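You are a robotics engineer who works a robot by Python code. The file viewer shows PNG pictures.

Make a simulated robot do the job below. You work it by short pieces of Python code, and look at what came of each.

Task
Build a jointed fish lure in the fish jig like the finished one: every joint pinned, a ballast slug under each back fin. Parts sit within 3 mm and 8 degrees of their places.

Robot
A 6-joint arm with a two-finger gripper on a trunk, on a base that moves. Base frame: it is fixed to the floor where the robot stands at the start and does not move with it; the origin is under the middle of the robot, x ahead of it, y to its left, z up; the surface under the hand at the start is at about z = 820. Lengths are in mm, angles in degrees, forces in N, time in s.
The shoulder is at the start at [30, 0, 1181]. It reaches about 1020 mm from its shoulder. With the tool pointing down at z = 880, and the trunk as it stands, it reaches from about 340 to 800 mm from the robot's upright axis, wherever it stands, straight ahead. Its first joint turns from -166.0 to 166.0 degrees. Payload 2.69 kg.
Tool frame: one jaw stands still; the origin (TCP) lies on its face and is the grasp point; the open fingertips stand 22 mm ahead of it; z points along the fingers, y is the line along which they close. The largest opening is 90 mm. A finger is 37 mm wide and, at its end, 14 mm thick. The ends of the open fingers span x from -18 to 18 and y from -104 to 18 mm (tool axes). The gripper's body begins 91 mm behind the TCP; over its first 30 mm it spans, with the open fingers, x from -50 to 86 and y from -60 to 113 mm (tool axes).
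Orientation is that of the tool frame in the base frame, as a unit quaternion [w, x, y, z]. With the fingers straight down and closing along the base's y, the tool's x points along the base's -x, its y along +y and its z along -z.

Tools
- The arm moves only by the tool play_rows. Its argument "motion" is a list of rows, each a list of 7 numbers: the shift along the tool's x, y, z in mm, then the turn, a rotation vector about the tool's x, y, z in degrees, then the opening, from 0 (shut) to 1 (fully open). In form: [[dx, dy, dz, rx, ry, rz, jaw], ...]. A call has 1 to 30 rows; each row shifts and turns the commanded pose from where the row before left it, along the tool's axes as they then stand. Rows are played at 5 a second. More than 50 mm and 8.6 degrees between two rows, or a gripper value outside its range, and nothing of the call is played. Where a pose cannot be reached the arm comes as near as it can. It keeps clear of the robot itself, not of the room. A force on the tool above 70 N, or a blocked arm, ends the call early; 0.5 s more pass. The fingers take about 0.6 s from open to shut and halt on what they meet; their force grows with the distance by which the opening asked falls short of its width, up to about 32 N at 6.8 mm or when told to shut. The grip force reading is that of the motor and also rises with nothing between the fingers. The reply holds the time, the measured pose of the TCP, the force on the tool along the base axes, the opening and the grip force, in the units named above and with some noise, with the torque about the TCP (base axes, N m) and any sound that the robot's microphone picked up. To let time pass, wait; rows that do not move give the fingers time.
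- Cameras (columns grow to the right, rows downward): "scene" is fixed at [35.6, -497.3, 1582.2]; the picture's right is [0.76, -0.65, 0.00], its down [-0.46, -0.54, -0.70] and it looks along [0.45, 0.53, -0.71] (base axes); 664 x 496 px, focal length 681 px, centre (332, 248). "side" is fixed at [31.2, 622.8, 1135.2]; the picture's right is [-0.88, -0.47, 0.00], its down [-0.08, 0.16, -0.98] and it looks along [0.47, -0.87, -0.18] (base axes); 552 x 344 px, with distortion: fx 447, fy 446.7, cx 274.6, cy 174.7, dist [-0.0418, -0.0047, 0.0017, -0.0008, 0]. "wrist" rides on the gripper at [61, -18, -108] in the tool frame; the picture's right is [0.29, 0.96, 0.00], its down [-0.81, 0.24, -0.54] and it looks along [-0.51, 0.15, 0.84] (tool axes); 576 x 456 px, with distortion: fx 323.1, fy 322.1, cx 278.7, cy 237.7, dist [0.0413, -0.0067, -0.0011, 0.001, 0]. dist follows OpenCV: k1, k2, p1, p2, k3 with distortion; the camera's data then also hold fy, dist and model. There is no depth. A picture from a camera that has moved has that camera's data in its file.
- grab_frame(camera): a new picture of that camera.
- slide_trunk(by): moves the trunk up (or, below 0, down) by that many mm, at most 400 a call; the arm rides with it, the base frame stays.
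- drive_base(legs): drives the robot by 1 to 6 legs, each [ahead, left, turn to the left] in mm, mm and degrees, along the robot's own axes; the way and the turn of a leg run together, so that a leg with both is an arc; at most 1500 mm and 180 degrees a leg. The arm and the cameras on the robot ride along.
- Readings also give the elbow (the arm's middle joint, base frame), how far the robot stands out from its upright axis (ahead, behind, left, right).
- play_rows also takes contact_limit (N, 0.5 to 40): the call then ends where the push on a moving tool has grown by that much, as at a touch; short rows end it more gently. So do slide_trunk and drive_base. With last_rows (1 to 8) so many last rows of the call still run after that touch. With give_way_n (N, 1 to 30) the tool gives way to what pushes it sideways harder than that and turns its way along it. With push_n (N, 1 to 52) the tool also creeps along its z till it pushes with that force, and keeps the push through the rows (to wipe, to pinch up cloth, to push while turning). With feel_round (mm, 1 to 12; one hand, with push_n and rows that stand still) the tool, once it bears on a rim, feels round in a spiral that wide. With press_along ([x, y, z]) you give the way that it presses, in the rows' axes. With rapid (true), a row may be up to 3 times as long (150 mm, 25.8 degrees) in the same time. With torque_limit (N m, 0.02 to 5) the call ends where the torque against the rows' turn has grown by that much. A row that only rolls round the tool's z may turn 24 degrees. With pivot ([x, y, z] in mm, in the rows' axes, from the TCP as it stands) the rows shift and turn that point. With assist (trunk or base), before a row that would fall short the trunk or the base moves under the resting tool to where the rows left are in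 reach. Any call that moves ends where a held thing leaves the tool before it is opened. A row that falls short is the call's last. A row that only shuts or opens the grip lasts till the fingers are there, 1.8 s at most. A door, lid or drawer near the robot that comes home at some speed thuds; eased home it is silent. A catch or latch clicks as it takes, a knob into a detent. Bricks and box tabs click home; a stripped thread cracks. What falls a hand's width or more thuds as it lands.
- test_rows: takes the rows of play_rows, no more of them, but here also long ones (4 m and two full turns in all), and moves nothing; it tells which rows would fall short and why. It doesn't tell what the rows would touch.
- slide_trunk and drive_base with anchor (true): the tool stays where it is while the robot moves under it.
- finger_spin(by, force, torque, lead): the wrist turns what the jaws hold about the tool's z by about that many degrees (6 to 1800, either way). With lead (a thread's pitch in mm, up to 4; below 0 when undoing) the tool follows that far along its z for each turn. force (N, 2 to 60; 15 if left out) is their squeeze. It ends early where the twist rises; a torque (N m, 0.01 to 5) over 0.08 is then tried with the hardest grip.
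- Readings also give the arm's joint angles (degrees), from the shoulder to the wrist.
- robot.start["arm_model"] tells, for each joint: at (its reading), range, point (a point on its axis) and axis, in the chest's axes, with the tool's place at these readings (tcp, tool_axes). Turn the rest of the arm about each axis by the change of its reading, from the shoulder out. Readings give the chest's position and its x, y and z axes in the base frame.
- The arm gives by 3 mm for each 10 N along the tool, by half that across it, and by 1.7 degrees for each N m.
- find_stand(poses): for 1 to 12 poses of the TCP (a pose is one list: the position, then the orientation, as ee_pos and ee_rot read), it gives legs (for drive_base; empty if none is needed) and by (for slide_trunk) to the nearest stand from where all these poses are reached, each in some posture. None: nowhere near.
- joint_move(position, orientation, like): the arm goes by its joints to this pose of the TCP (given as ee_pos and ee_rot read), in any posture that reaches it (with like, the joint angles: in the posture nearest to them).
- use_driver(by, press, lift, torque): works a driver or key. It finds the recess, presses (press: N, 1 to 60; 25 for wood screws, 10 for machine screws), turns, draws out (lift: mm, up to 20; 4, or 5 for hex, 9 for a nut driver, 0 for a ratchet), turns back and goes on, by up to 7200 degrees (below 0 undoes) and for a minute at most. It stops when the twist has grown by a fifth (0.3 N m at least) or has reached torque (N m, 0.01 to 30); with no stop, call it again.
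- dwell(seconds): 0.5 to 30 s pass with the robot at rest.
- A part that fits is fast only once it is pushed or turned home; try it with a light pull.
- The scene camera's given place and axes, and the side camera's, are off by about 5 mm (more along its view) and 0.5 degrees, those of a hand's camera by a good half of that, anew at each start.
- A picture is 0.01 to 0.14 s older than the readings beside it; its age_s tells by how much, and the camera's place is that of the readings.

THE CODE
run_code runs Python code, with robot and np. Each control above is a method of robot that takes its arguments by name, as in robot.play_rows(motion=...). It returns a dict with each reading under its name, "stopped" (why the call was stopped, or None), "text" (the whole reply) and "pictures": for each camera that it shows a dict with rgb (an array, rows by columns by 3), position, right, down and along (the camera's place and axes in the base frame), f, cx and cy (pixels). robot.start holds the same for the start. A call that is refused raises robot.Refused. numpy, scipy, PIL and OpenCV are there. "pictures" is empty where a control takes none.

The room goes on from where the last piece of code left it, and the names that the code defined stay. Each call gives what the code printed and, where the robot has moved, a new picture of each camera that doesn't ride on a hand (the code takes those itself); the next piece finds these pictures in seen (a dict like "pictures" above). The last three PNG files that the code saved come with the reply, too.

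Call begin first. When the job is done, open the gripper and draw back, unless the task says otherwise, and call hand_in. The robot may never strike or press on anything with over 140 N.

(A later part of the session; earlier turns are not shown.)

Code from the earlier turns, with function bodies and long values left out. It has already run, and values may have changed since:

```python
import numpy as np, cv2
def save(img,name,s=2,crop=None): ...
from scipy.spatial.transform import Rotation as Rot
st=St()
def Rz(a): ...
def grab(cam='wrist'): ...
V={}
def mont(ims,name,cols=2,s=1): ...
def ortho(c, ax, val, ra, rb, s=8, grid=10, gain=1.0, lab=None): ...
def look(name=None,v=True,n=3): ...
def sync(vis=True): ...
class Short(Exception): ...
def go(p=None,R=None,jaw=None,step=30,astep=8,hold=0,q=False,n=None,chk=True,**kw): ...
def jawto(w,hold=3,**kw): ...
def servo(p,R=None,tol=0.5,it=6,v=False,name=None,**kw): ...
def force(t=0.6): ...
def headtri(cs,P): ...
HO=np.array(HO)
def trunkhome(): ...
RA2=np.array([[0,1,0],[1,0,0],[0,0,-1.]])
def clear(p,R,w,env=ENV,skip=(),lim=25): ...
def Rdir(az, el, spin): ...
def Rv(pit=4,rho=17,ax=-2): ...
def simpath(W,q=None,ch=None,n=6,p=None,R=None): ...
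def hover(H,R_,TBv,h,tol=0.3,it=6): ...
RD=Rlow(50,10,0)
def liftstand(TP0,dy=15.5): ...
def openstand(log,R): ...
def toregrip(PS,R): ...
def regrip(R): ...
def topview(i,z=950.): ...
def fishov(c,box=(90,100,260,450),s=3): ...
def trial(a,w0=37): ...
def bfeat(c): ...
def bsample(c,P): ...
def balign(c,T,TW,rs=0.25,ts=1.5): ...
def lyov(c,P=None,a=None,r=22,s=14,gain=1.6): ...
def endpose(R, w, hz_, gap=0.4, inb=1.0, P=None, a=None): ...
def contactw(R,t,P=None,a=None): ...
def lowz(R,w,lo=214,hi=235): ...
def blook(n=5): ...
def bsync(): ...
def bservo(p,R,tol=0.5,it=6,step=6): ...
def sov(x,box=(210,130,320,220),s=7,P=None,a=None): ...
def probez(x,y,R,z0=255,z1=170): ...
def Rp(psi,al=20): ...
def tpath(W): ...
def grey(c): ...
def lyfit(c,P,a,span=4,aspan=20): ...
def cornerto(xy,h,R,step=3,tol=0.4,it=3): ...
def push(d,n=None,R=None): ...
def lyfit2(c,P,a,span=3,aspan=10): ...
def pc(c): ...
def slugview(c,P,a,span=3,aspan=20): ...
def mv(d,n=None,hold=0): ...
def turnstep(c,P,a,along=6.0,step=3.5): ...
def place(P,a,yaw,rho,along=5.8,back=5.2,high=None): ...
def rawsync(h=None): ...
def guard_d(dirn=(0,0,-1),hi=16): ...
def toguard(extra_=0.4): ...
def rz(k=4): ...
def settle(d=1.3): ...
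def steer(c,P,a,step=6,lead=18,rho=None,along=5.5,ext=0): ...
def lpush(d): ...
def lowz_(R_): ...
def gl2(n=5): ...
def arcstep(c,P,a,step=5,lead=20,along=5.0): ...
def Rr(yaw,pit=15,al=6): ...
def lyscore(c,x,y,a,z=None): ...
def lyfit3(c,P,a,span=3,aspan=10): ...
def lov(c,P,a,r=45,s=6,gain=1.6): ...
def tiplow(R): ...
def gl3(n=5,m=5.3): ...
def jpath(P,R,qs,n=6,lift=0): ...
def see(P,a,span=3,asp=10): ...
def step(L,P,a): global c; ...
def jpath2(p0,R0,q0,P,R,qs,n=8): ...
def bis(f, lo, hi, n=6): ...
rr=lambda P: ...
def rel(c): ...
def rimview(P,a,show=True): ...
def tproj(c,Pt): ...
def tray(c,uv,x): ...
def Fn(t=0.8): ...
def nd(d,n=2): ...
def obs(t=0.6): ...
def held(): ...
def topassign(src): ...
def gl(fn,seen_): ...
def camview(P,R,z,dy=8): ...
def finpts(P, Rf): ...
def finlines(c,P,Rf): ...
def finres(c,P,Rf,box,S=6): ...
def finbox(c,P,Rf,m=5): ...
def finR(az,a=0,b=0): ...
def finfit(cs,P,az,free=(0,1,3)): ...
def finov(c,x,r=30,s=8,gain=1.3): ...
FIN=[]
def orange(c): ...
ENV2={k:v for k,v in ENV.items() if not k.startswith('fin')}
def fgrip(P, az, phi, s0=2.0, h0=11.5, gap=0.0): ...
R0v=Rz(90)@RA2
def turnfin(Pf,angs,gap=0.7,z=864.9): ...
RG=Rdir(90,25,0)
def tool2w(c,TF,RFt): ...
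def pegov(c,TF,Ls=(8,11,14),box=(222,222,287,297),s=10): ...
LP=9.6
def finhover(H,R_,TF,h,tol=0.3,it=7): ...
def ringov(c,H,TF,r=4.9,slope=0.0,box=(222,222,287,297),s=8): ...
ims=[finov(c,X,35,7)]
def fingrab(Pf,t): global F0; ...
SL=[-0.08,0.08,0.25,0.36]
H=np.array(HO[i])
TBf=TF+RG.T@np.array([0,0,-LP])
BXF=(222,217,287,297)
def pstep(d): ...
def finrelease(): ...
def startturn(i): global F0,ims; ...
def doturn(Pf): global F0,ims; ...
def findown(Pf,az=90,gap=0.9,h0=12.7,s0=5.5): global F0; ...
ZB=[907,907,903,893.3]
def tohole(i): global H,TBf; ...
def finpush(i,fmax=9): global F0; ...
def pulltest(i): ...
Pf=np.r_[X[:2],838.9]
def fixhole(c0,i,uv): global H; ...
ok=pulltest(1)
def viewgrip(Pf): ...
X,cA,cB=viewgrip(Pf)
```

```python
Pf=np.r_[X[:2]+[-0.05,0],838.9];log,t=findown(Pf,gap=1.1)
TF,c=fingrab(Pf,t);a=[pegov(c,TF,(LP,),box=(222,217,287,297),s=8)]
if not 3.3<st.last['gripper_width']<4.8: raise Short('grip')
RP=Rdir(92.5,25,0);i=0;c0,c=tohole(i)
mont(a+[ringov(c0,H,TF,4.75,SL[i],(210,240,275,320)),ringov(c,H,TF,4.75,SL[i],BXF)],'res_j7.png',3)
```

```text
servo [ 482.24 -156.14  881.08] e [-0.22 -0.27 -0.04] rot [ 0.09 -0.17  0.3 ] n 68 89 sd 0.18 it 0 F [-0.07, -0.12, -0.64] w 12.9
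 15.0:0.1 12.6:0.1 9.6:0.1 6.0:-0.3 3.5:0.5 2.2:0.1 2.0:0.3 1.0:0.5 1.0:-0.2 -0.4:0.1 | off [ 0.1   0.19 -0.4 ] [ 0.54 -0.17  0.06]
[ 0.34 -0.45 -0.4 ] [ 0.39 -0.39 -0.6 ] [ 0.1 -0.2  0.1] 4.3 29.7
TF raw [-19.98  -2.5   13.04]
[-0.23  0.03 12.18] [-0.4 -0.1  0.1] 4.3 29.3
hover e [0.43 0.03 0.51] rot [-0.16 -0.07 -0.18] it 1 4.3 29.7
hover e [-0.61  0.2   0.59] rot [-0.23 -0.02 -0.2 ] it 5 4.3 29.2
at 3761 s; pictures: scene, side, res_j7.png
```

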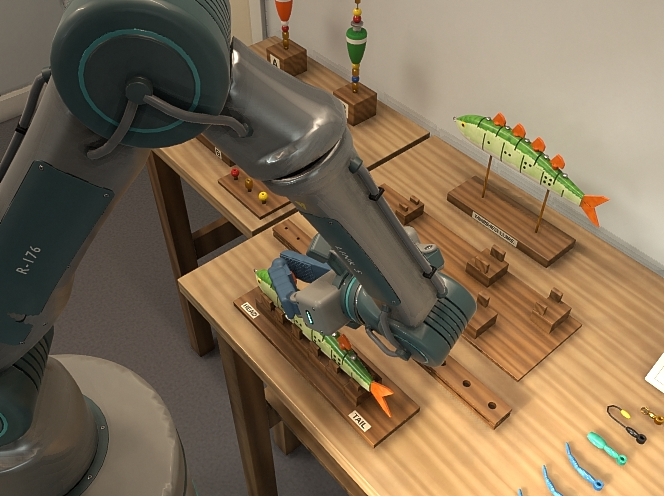

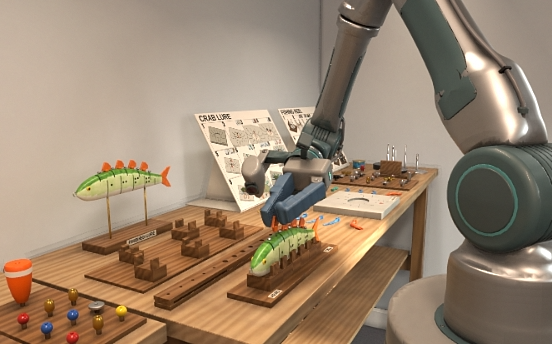

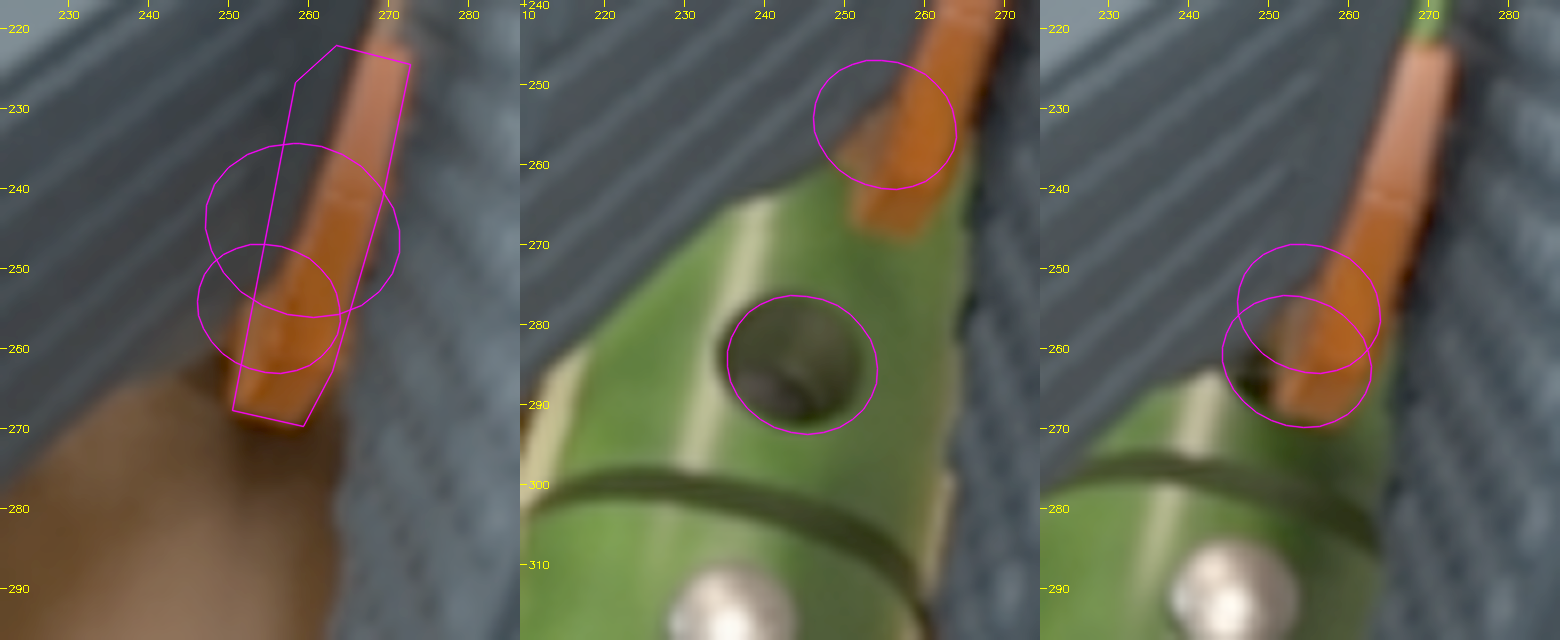

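```python
fixhole(c0,0,(243.5,284.25))
c=hover(H,RP,TBf,5.0);a=[ringov(c,H,TF,4.75,SL[i],BXF)]
snap,c=finpush(0)
mont(a+[ringov(c,H,TF,4.75,SL[i],BXF)],'res_j8.png',2)
```

```text
[244.81 285.1 ] [-0.73  0.26  0.  ] [373.44 -10.68 904.9 ]
hover e [-0.57  0.19  0.25] rot [-0.15 -0.13 -0.2 ] it 5 4.3 29.7
 (0.0 -0.1 3.3|0.4) (0.4 0.1 2.4|0.4) (0.2 -0.2 1.3|0.4) (0.2 -0.1 1.1|0.0) (1.1 -0.4 -0.2|0.1) (0.9 -0.6 -0.1|0.4) (0.7 -0.6 -1.0|0.2) (0.8 -0.3 -1.9|0.1) (0.4 -0.4 -1.9|0.3) (0.8 0.1 -3.9|-0.2) (0.8 0.1 -4.0|0.5) (0.1 0.1 -4.9|0.3) (0.4 0.4 -5.7|0.1) (0.4 0.4 -5.9|-0.1) (0.1 0.0 -6.9|0.4) (0.7 -0.2 -7.7|0.3) (0.7 -0.2 -8.8|-0.1) (0.6 -0.4 -8.6|0.3) (0.7 0.1 -8.6|4.9)['heard: snap']
snap True h -8.6 nominal -7.5 [-0.5  0.3  4.9]
at 3787 s; pictures: scene, side, res_j8.png
```

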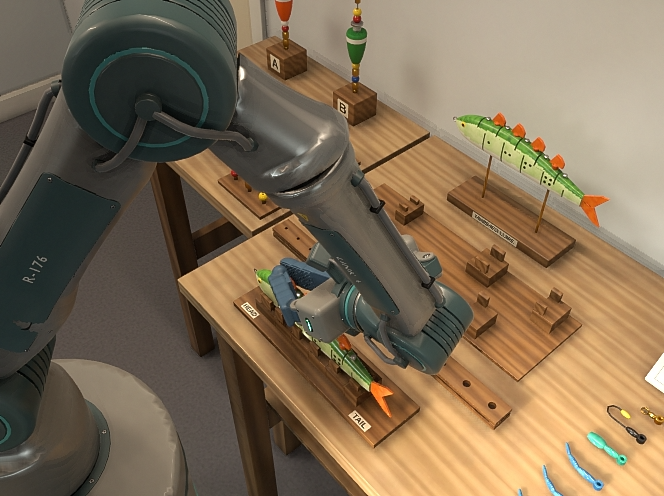

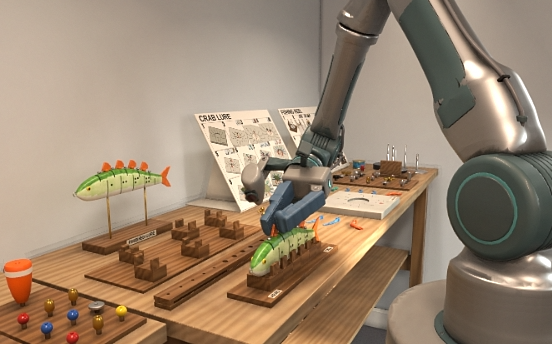

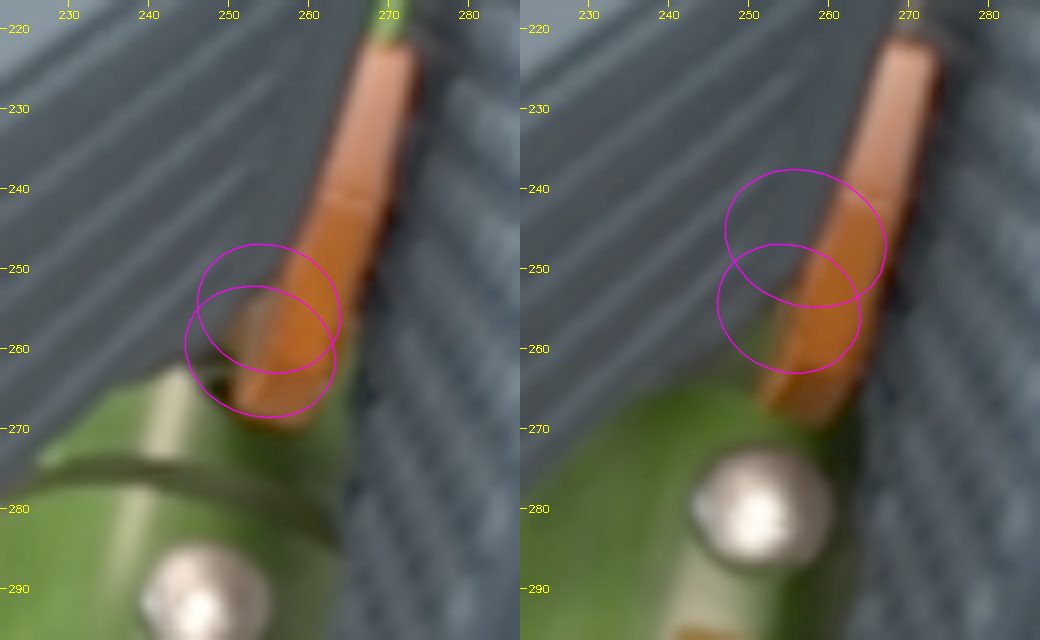

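```python
ok=pulltest(0)
c=finrelease()
go([st.cp[0],st.cp[1],985],q=True);jawto(60,q=True)
TV=[]
for y in (20,-50,-120,-170):
    p=camview((374,y),RD,975,0);t_=tpath([(p,RD)])
    if 'every row' not in t_[1]: raise Short(t_[1])
    if not TV: go([p[0],p[1],985],RD,q=True,astep=5);sync()
    servo(p,RD,tol=3);TV.append(look(v=False,n=8))
mont([ortho(c,'z',z,(y+55,y-55),(345,405),7,grid=10,gain=1.15) for c,y,z in zip(TV,(20,-50,-120,-170),(905,908,895,880))],'res_j9.png',2)
print({k:(V[k]['cp'].round(0),Rot.from_matrix(V[k]['cR']).as_rotvec().round(2)) for k in V if k[:2] in('fv','sv')})
```

```text
-8.6:5.0 -8.6:1.7 -8.4:1.4 -7.5:-1.3 holds True
servo [413.39  43.04 976.06] e [0.48 0.34 1.06] rot [-0.13  0.01 -0.01] n 129 115 sd 0.23 it 0 F [0.29, 0.43, -0.24] w 60.3
servo [414.71 -27.48 974.89] e [ 1.81 -0.18 -0.11] rot [ 0.11 -0.07  0.17] n 171 114 sd 0.18 it 0 F [0.13, -0.24, -0.18] w 60.3
servo [413.24 -96.29 975.8 ] e [0.34 1.02 0.8 ] rot [ 0.23 -0.11  0.15] n 139 65 sd 0.12 it 0 F [-0.1, -0.64, -0.54] w 60.3
servo [ 413.73 -146.35  975.33] e [0.83 0.95 0.33] rot [ 0.13 -0.11  0.17] n 87 41 sd 0.22 it 0 F [0.31, -0.67, 0.18] w 60.3
{'fv0': (array([ 356., -160.,  935.]), array([ 2.22, -2.22,  0.  ])), 'fv1': (array([ 356., -125.,  935.]), array([ 2.22, -2.22,  0.  ])), 'fv2': (array([356., -90., 935.]), array([ 2.22, -2.22,  0.  ])), 'fv3': (array([356., -55., 935.]), array([ 2.22, -2.22,  0.  ])), 'fv4': (array([356., -20., 935.]), array([ 2.22, -2.22,  0.  ])), 'fv5': (array([356.,  15., 935.]), array([ 2.22, -2.22,  0.  ])), 'fv6': (array([356.,  50., 935.]), array([ 2.22, -2.22,  0.  ])), 'sv0': (array([462., -50., 900.]), array([ 2.22, -2.22,  0.  ])), 'sv1': (array([462.,  10., 900.]), array([ 2.22, -2.22,  0.  ])), 'sv2': (array([462.,  70., 900.]), array([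 2.22, -2.22,  0.  ])), 'sv3': (array([462., 125., 900.]), array([ 2.22, -2.22,  0.  ])), 'sv4': (array([462., 170., 900.]), array([ 2.22, -2.22,  0.  ])), 'sv5': (array([435., 140., 900.]), array([ 2.22, -2.22,  0.  ])), 'sv6': (array([490., 140., 900.]), array([ 2.22, -2.22,  0.  ])), 'sv7': (array([490.,  40., 900.]), array([ 2.22, -2.22,  0.  ])), 'sv8': (array([435.,  40., 900.]), array([ 2.22, -2.22,  0.  ]))}
at 3810 s; pictures: scene, side, res_j9.png
```

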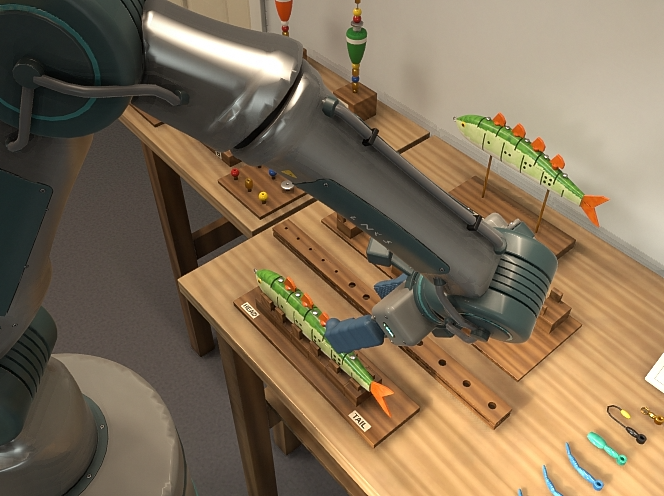

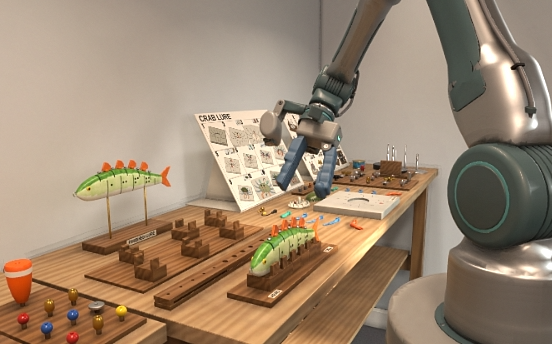

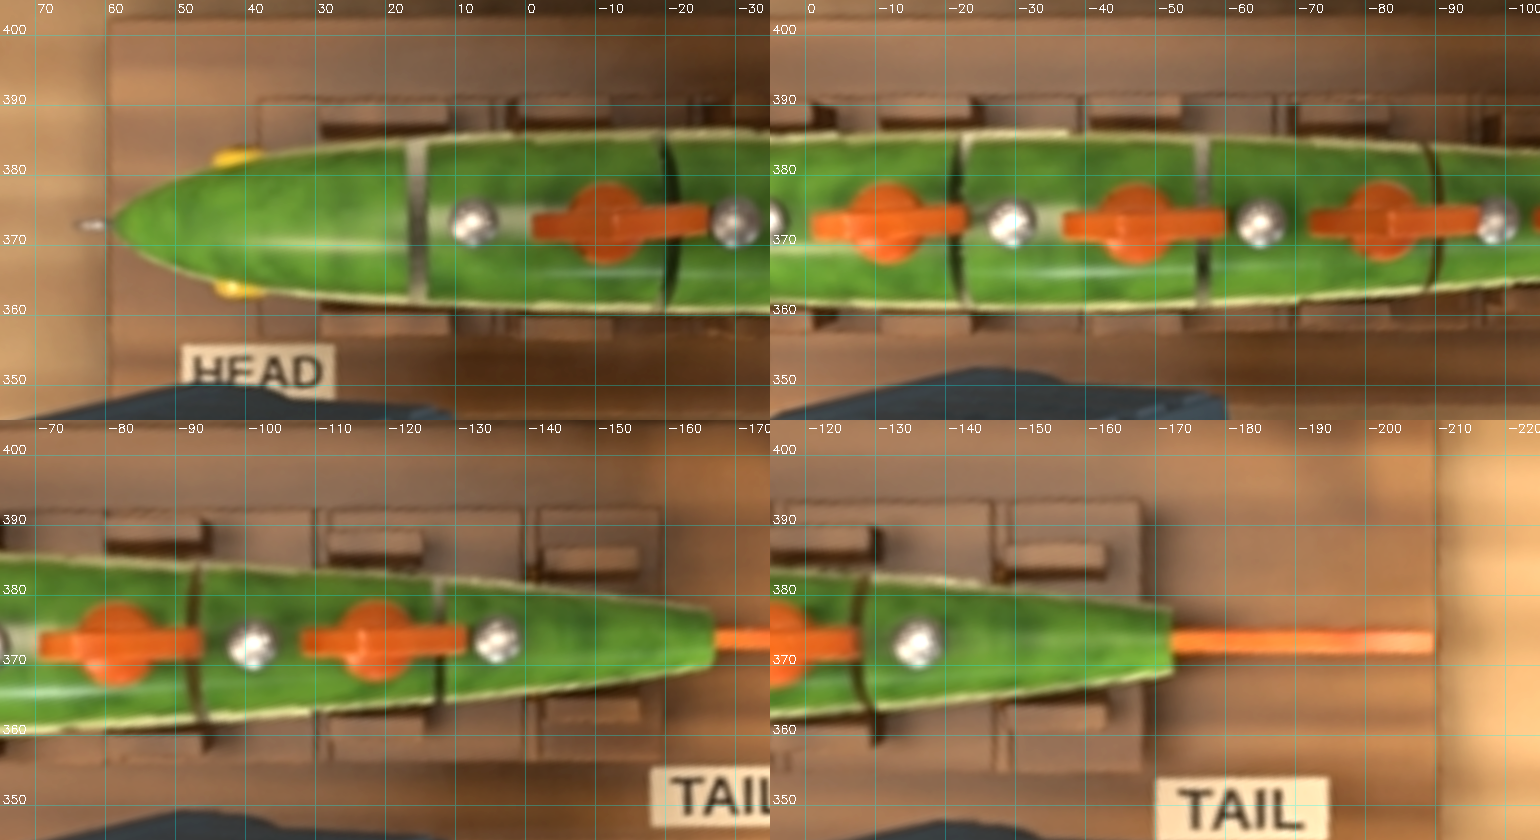

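```python
for R,nm in ((Rdir(180,35,0),'a'),(Rdir(150,30,0),'b'),(Rdir(180,50,180),'c'),(Rv(0,-45,0),'d')):
    for p in (np.array([470,-60,940.]),):
        cam=p+R@[61,-18,-108];al=R@[-0.51,0.15,0.84];d=np.array([373,-60,900])-cam
        print(nm,'cam',cam.round(0),'off axis',round(np.degrees(np.arccos(al@d/np.linalg.norm(d)))),'elev',round(np.degrees(np.arctan2(-d[2],np.hypot(*d[:2])))),clear(p,R,60,ENV2,lim=30),tpath([((470,-100,1000),RA2),((470,-60,1000),R),(p,R)]))
```

```text
a cam [ 523.  -78. 1052.] off axis 22 elev 45 [] ([1, 3, 4], 'every row is in reach')
b cam [ 516. -107. 1047.] off axis 24 elev 44 [] ([1, 3, 4], 'would fall short: row 3 (row 3: joint 5 at its end (1 is at the shoulder); short by 2.0 mm and 4.0 degrees; another posture of the arm reaches the last pose; with assist the robot looks for a place fr')
c cam [586. -42. 984.] off axis 8 elev 21 [] ([1, 3, 4], 'every row is in reach')
d cam [ 534.    1. 1029.] off axis 22 elev 37 [] ([1, 2, 3], 'every row is in reach')
at 3810 s; pictures: scene, side
```

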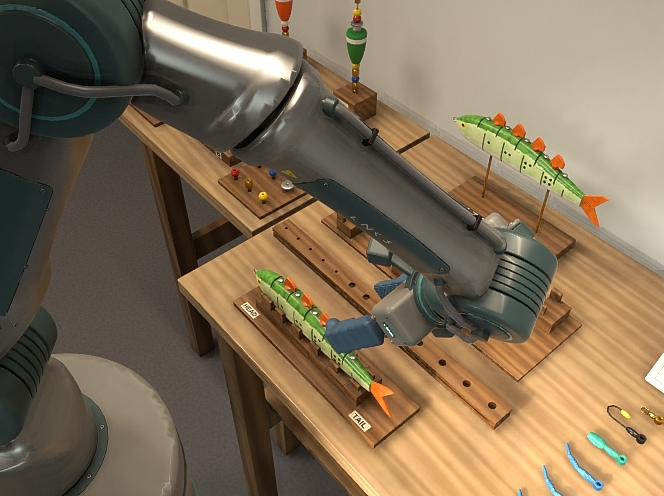

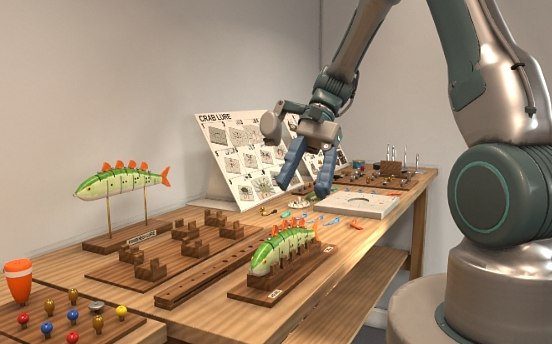

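```python
Rc=Rdir(180,52,180);W=[((430,-120,1010),RD),((460,-90,1010),RA2),((460,-60,1000),Rz(-90)@RA2),((450,-60,990),Rc),((445,-40,928),Rc)];simpath(W);t_=tpath(W);print(t_,clear(np.array(W[-1][0]),Rc,70,ENV2,lim=30))
if 'every row' in t_[1]:
    go(*W[0],q=True);jawto(70,q=True)
    for w_ in W[1:4]: go(*w_,q=True,astep=6)
    SVW=[]
    for y in (-25,-125):
        go((445,y,928),Rc,q=True,step=15,hold=2,contact_limit=5);SVW.append(look(n=8))
    im=[ortho(SVW[0],'x',373,(75,-75),(850,935),8,grid=10,gain=1.25),ortho(SVW[1],'x',373,(-60,-215),(850,935),8,grid=10,gain=1.25)]
    mont(im,'res_k1.png',1)
    for j,P in enumerate([(373,7.5,905.2),(373,-29.3,908.5),(373,-65.3,905.3),(372.8,-101,896.6),(373.3,-136,884.6)]):
        cs=[c for c in TV if abs(c['position'][1]-P[1])<85]
        try: headtri(cs,np.array(P,float))
        except Exception as e: print(j,e)
```

```text
[ 430. -120. 1010.] [ 93.  18.   0. 111.  37.  75.  31.] e 0.0 min q5 74 dq 1 {}
   [ 460.  -90. 1010.] [ 69.  11.   0. 111.  -0.  58.  76.] e 0.0 min q5 58 dq 9 {}
   [ 460.  -60. 1000.] [ 65.  11.   0. 113.  -0.  56. 170.] e 0.0 min q5 56 dq 16 {}
   [450. -60. 990.] [ 63.  31.   0.  91.  -5.  95. 172.] e 3.6 min q5 63 dq 7 {}
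   [445. -40. 928.] [ 62.  35.   0.  95.  -3.  87. 172.] e 9.3 min q5 87 dq 1 {}
([1, 2, 4, 5, 6], 'would fall short: row 6 (row 6: joint 6 at its end (1 is at the shoulder); short by 33.0 mm and 1.0 degrees; no clear posture reaches the last pose from here; it does with the base 100.0 mm ahead and ') []
at 3810 s; pictures: scene, side
```

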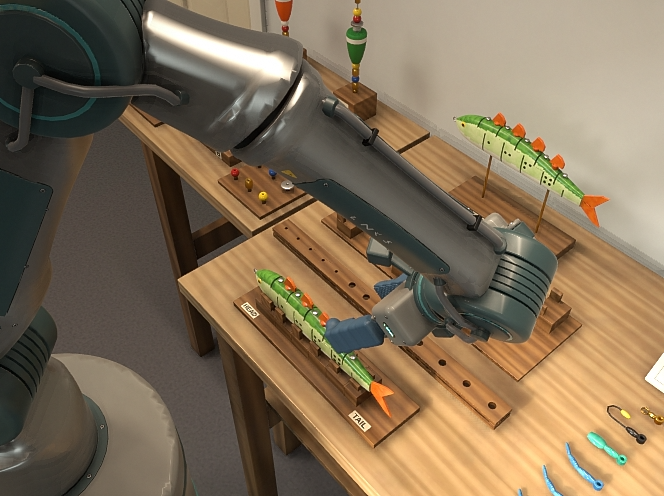

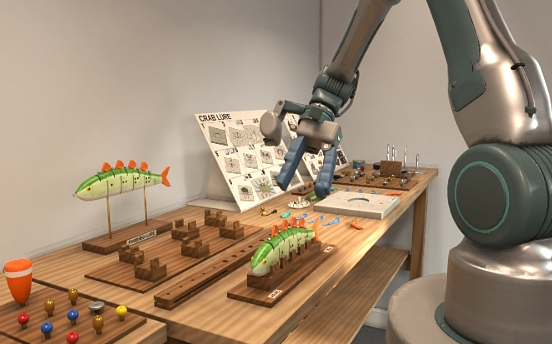

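```python
Rc=Rdir(180,52,158);W=[((430,-120,1010),RD),((460,-90,1010),RA2),((460,-60,1000),Rz(-68)@RA2),((450,-60,990),Rc),((448,-25,930),Rc),((448,-125,930),Rc)];simpath(W);t_=tpath(W);cl=[clear(np.array(w_[0]),Rc,70,ENV2,lim=25) for w_ in W[-2:]];print(t_,cl)
if 'every row' in t_[1] and not any(cl):
    go(*W[0],q=True);jawto(70,q=True)
    for w_ in W[1:4]: go(*w_,q=True,astep=6)
    SVW=[]
    for w_ in W[4:]:
        go(*w_,q=True,step=15,hold=2,contact_limit=5);SVW.append(look(n=8))
    im=[ortho(SVW[0],'x',373,(75,-75),(850,935),8,grid=10,gain=1.25),ortho(SVW[1],'x',373,(-60,-215),(850,935),8,grid=10,gain=1.25)]
    mont(im,'res_k1.png',1)
for j,P in enumerate([(373,7.5,905.2),(373,-29.3,908.5),(373,-65.3,905.3),(372.8,-101,896.6),(373.3,-136,884.6)]):
    cs=[c for c in TV if abs(c['position'][1]-P[1])<85]
    try: headtri(cs,np.array(P,float))
    except Exception as e: print(j,e)
```

```text
[ 430. -120. 1010.] [ 93.  18.   0. 111.  37.  75.  31.] e 0.0 min q5 74 dq 1 {}
   [ 460.  -90. 1010.] [ 69.  11.   0. 111.  -0.  58.  76.] e 0.0 min q5 58 dq 9 {}
   [ 460.  -60. 1000.] [ 65.  11.   0. 113.  -0.  56. 148.] e 0.0 min q5 56 dq 12 {}
   [450. -60. 990.] [ 63.  31.   0.  91.  -5.  95. 151.] e 0.0 min q5 63 dq 7 {}
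   [448. -25. 930.] [ 60.  35.   0.  95.  -3.  88. 155.] e 0.0 min q5 88 dq 1 {}
   [ 448. -125.  930.] [ 69.  37.   0.  92.  -9.  89. 147.] e 0.0 min q5 88 dq 2 {}
([1, 2, 3, 4, 5, 6], 'every row is in reach') [[], []]
  loc n 20 63 94 sd [0.2  0.2  0.22] tcp [448.98 -25.05 928.98] -cp [ 0.98 -0.05 -1.02] rot [ 0.07 -0.02  0.13]
  loc n 15 36 46 sd [0.29 0.21 0.27] tcp [ 449.47 -125.9   930.82] -cp [ 1.47 -0.9   0.82] rot [0.16 0.06 0.11]
head [373.38   7.27 904.9 ] [0.1, 0.1]
head [373.16 -29.29 908.01] [0.2, 0.2]
head [372.85 -65.28 905.76] [0.5, 0.5]
head [ 373.01 -101.42  898.01] [0.8, 0.2, 0.7]
head [ 373.44 -136.9   884.98] [0.3, 0.3]
at 3827 s; pictures: scene, side, res_k1.png
```

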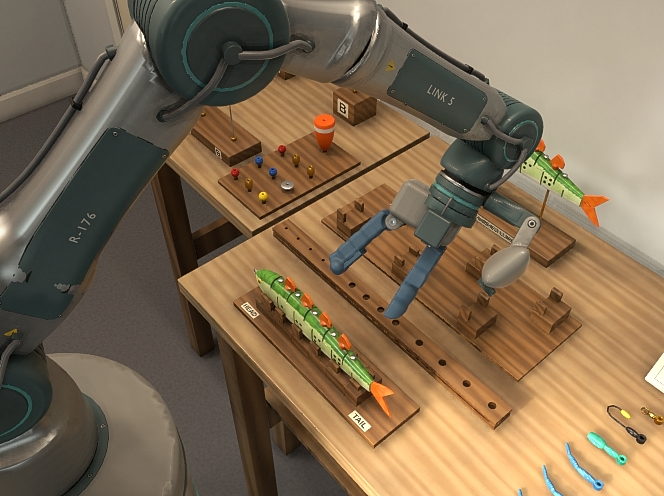

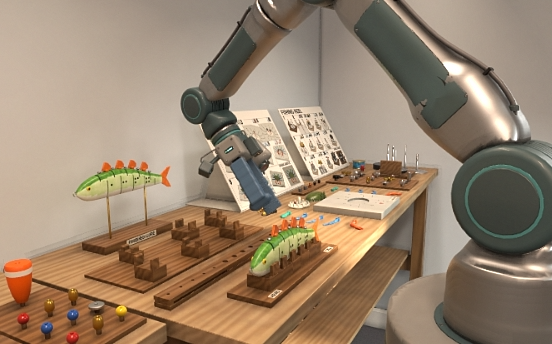

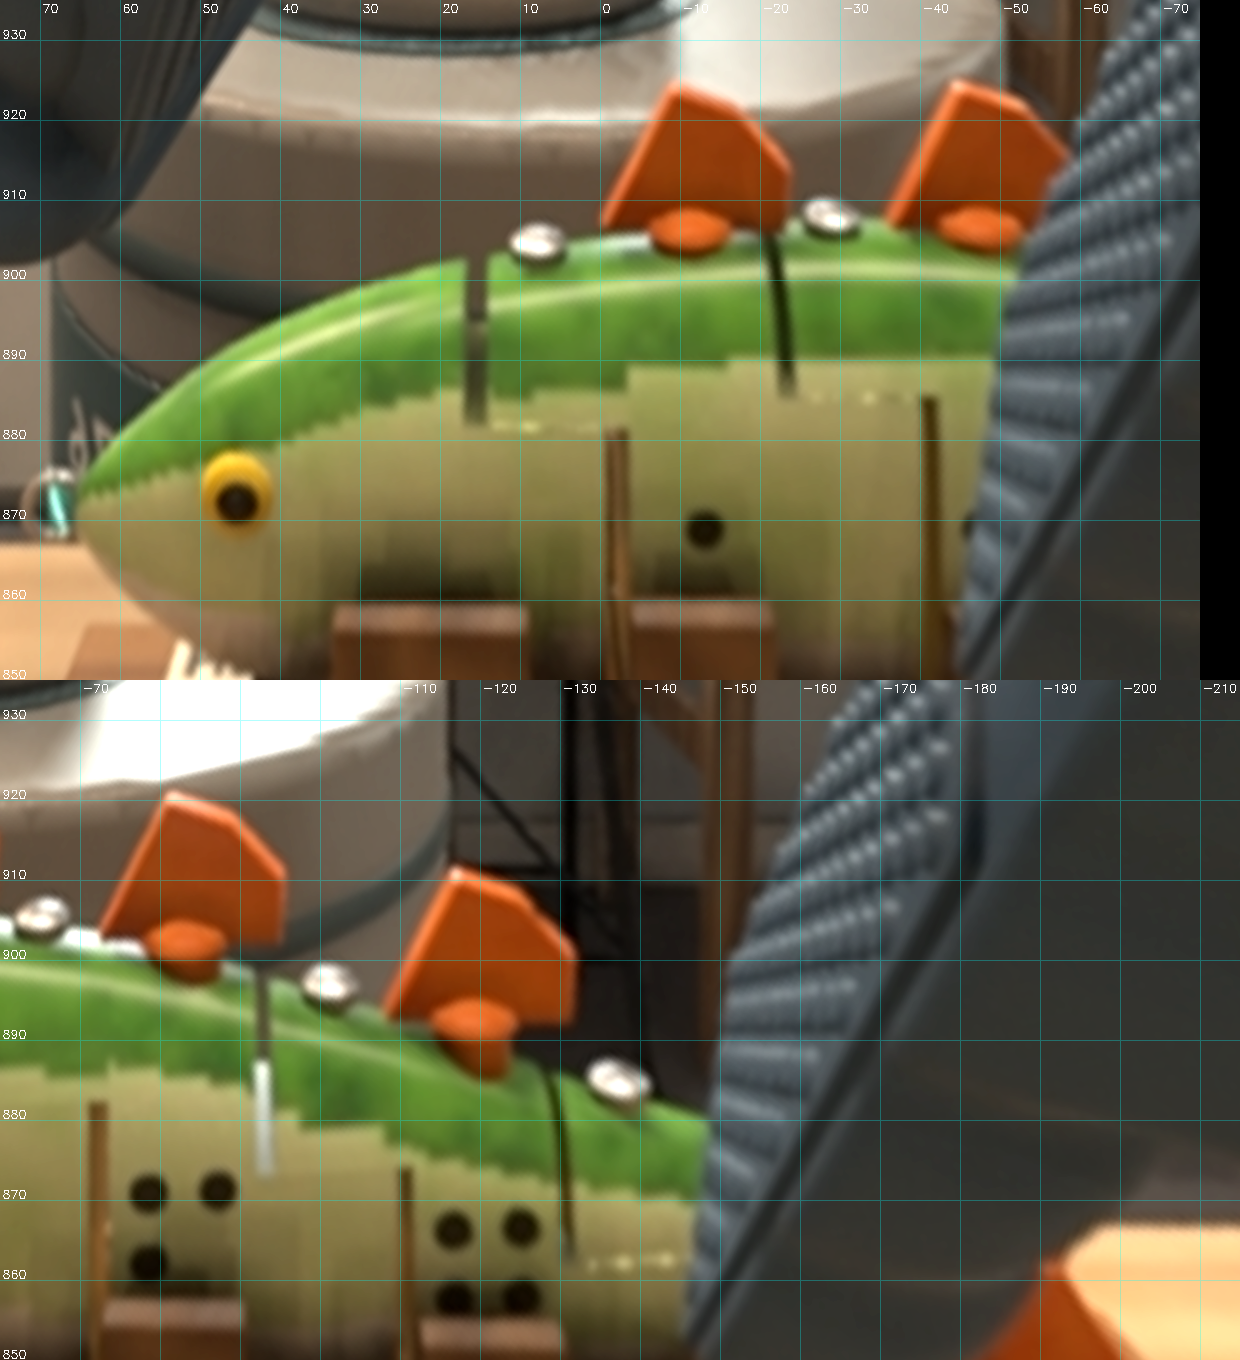

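```python
W=[((455,-110,1020),Rc),((460,-80,1060),Rz(-68)@RA2),((420,0,1100),RA2),((330,230,1150),Rz(35)@RA2)];t_=tpath(W);print(t_);simpath(W)
if 'every row' in t_[1]:
    for w_ in W: go(*w_,q=True,astep=6)
    jawto(90);force(2)
    a=robot.start['pictures']['scene']['rgb'];b=grab('scene')['rgb'];a2=robot.start['pictures']['side']['rgb'];b2=grab('side')['rgb']
    mont([a,b,a2,b2],'res_k2.png',2,s=1.3);save(b,'res_k3.png',4,crop=(225,250,435,450))
print(st.last['text'])
```

```text
([1, 2, 3, 4], 'every row is in reach')
   [ 455. -110. 1020.] [ 68.  32.   0.  86.  -8. 100. 147.] e 0.0 min q5 90 dq 2 {}
   [ 460.  -80. 1060.] [ 68.   8.   0. 106.  -0.  66. 145.] e 0.0 min q5 66 dq 6 {}
   [ 420.    0. 1100.] [ 58.  -1.   0. 110.  -0.  70.  87.] e 0.0 min q5 66 dq 10 {}
   [ 330.  230. 1150.] [ 21.  -6.   0. 108.  -0.  78.  89.] e 0.0 min q5 72 dq 6 {}
 t 3837.2 p [ 329.8  227.6 1149.9] err [-0.2 -2.4 -0.1] rerr [0.   0.   0.33] F [-0.9, 0.0, 0.1] w 90.0 g 0.0 stop None 
time_s: 3839.2
ee_pos: [329.8, 227.6, 1149.9]
ee_rot: [0.0, 0.459, 0.888, 0.0]
contact_force: [0.8, -0.8, 0.3]
mean force: [-0.04, 0.05, 0.01]
wrist_torque: [-0.02, -0.01, 0.0]
gripper_width: 90.0
grip_force: 0.0
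joint angles: [22.2, -6.2, 0.0, 108.2, -0.1, 78.0, 87.7]
elbow: [12.1, 21.4, 1430.4]
trunk travel left (down, up): [-90.0, 450.0]
robot x, y, heading: [2.8, 0.3, 55.3]
stands out: [497.0, 270.0, 270.0, 270.0]
chest position: [0.4, 0.1, 1021.1]
chest axes: [[0.571, 0.821, -0.0015], [-0.821, 0.571, 0.0004], [0.0012, 0.001, 1.0]]
stops so far: 1, the hardest at 81 N
at 3839 s; pictures: scene, side, res_k2.png, res_k3.png
```

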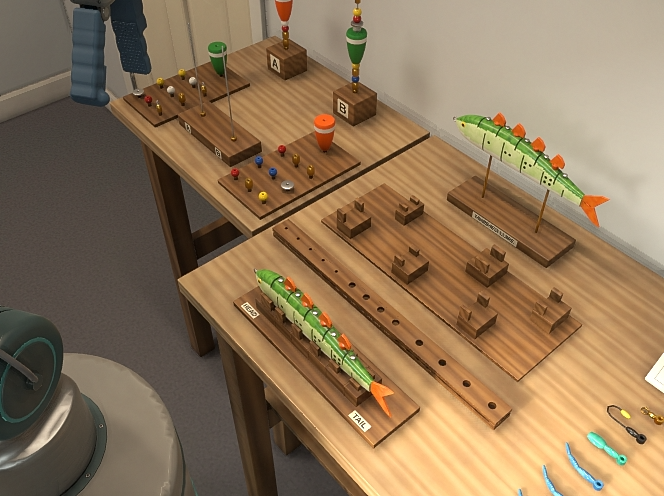

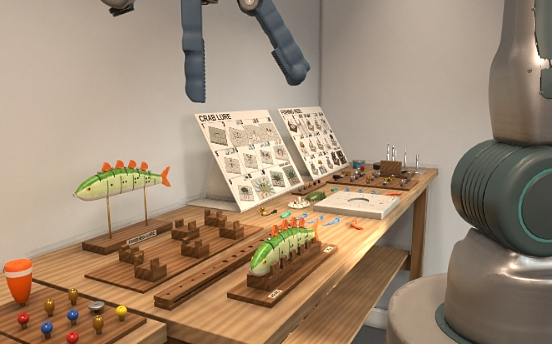

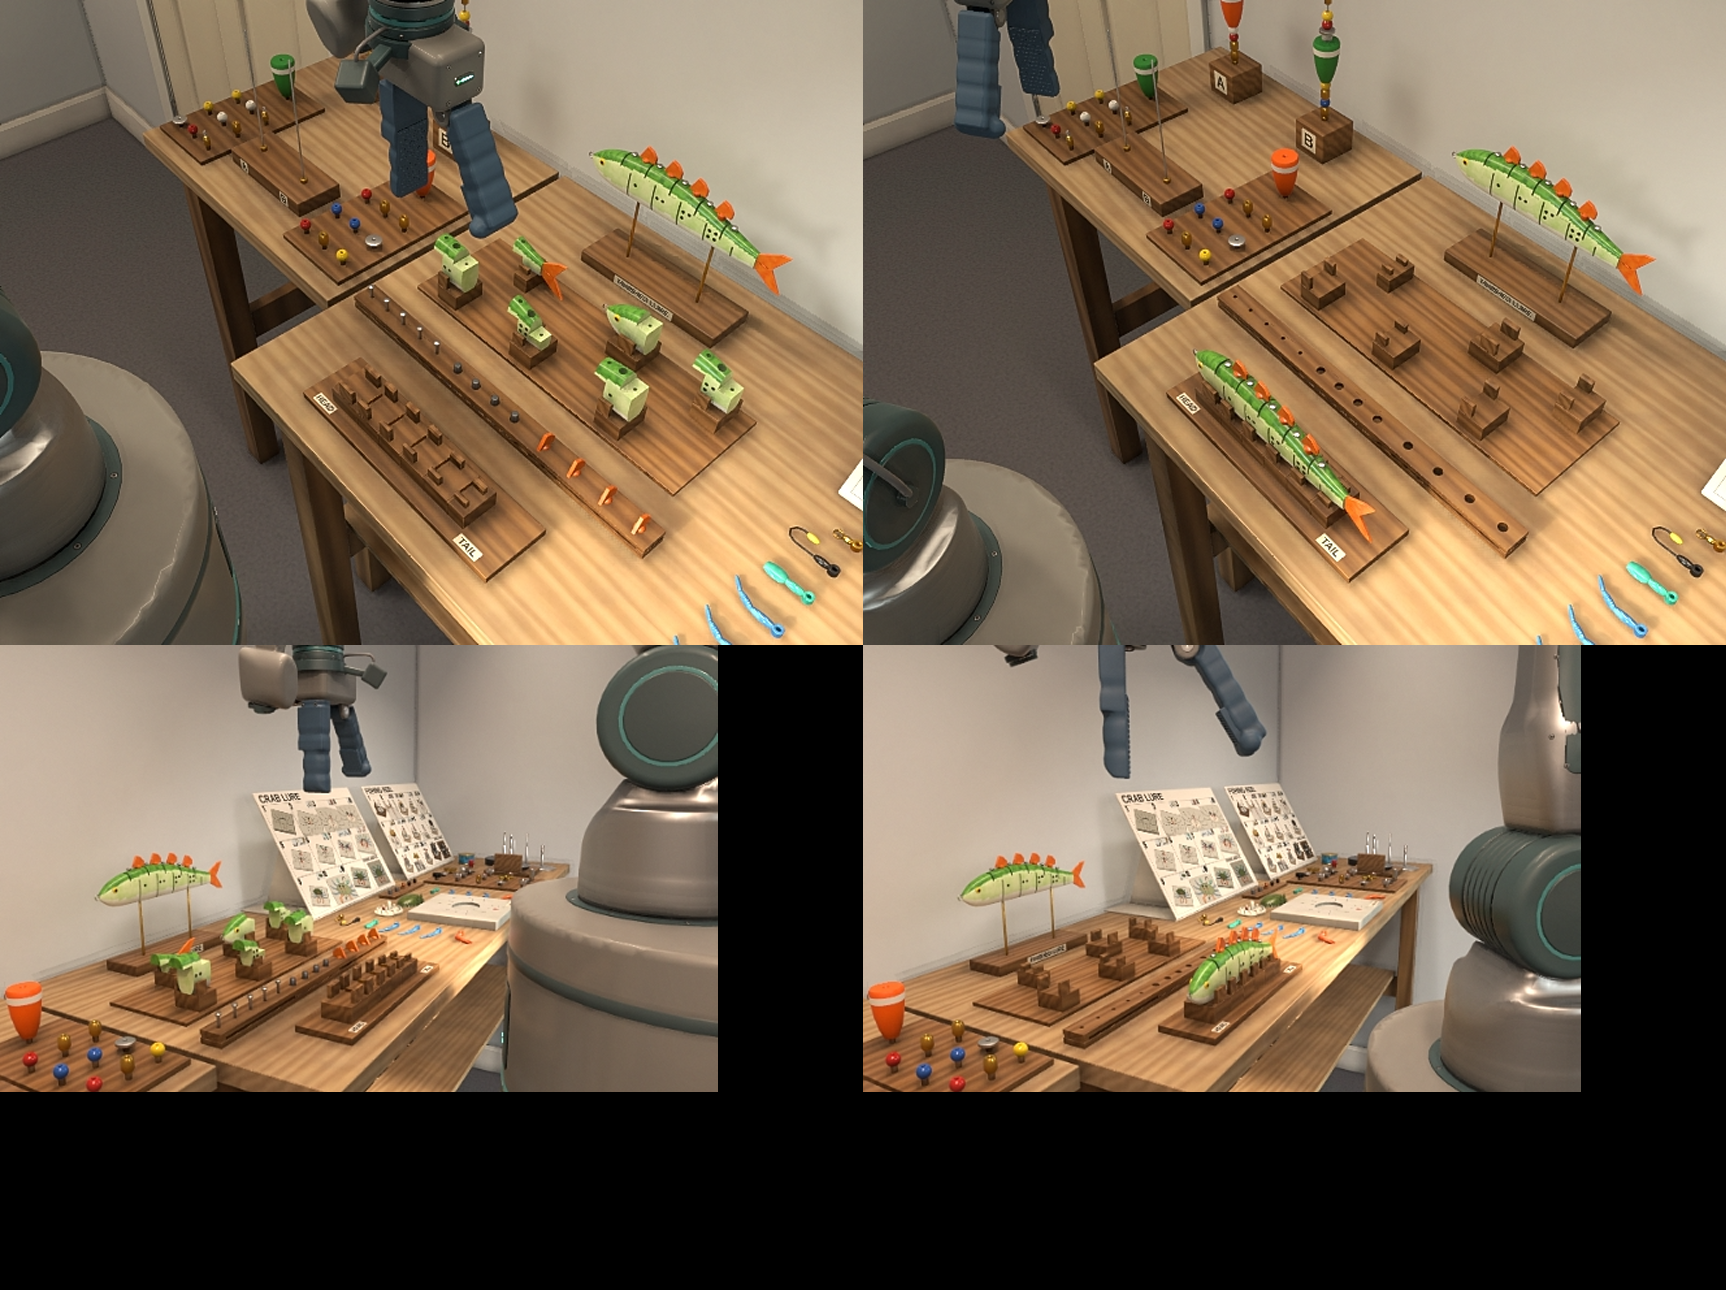

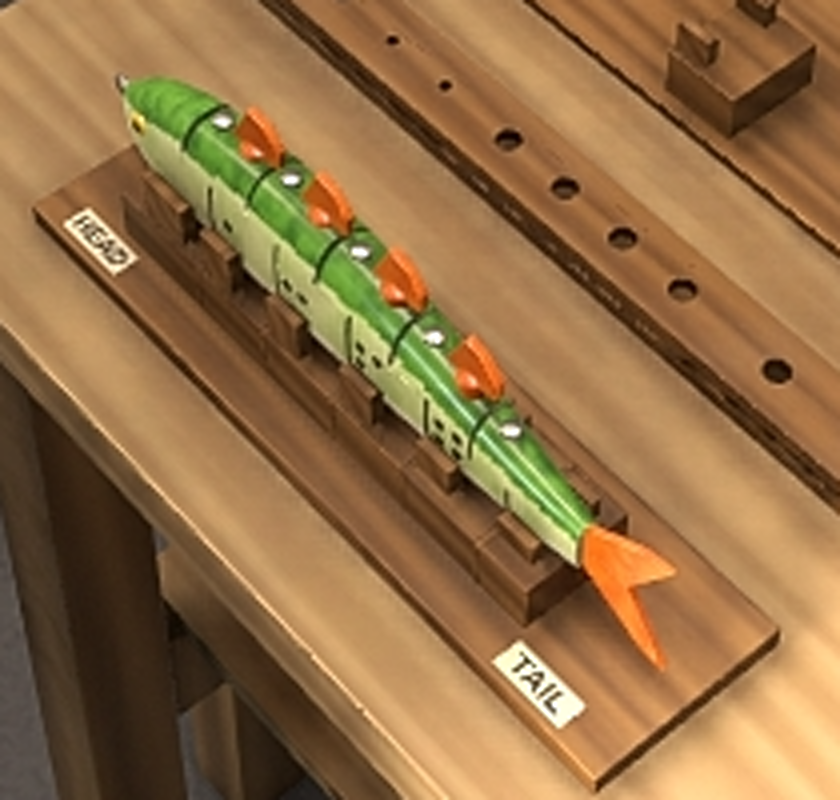

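Request:
hand_in()

```text
Handed in.
```

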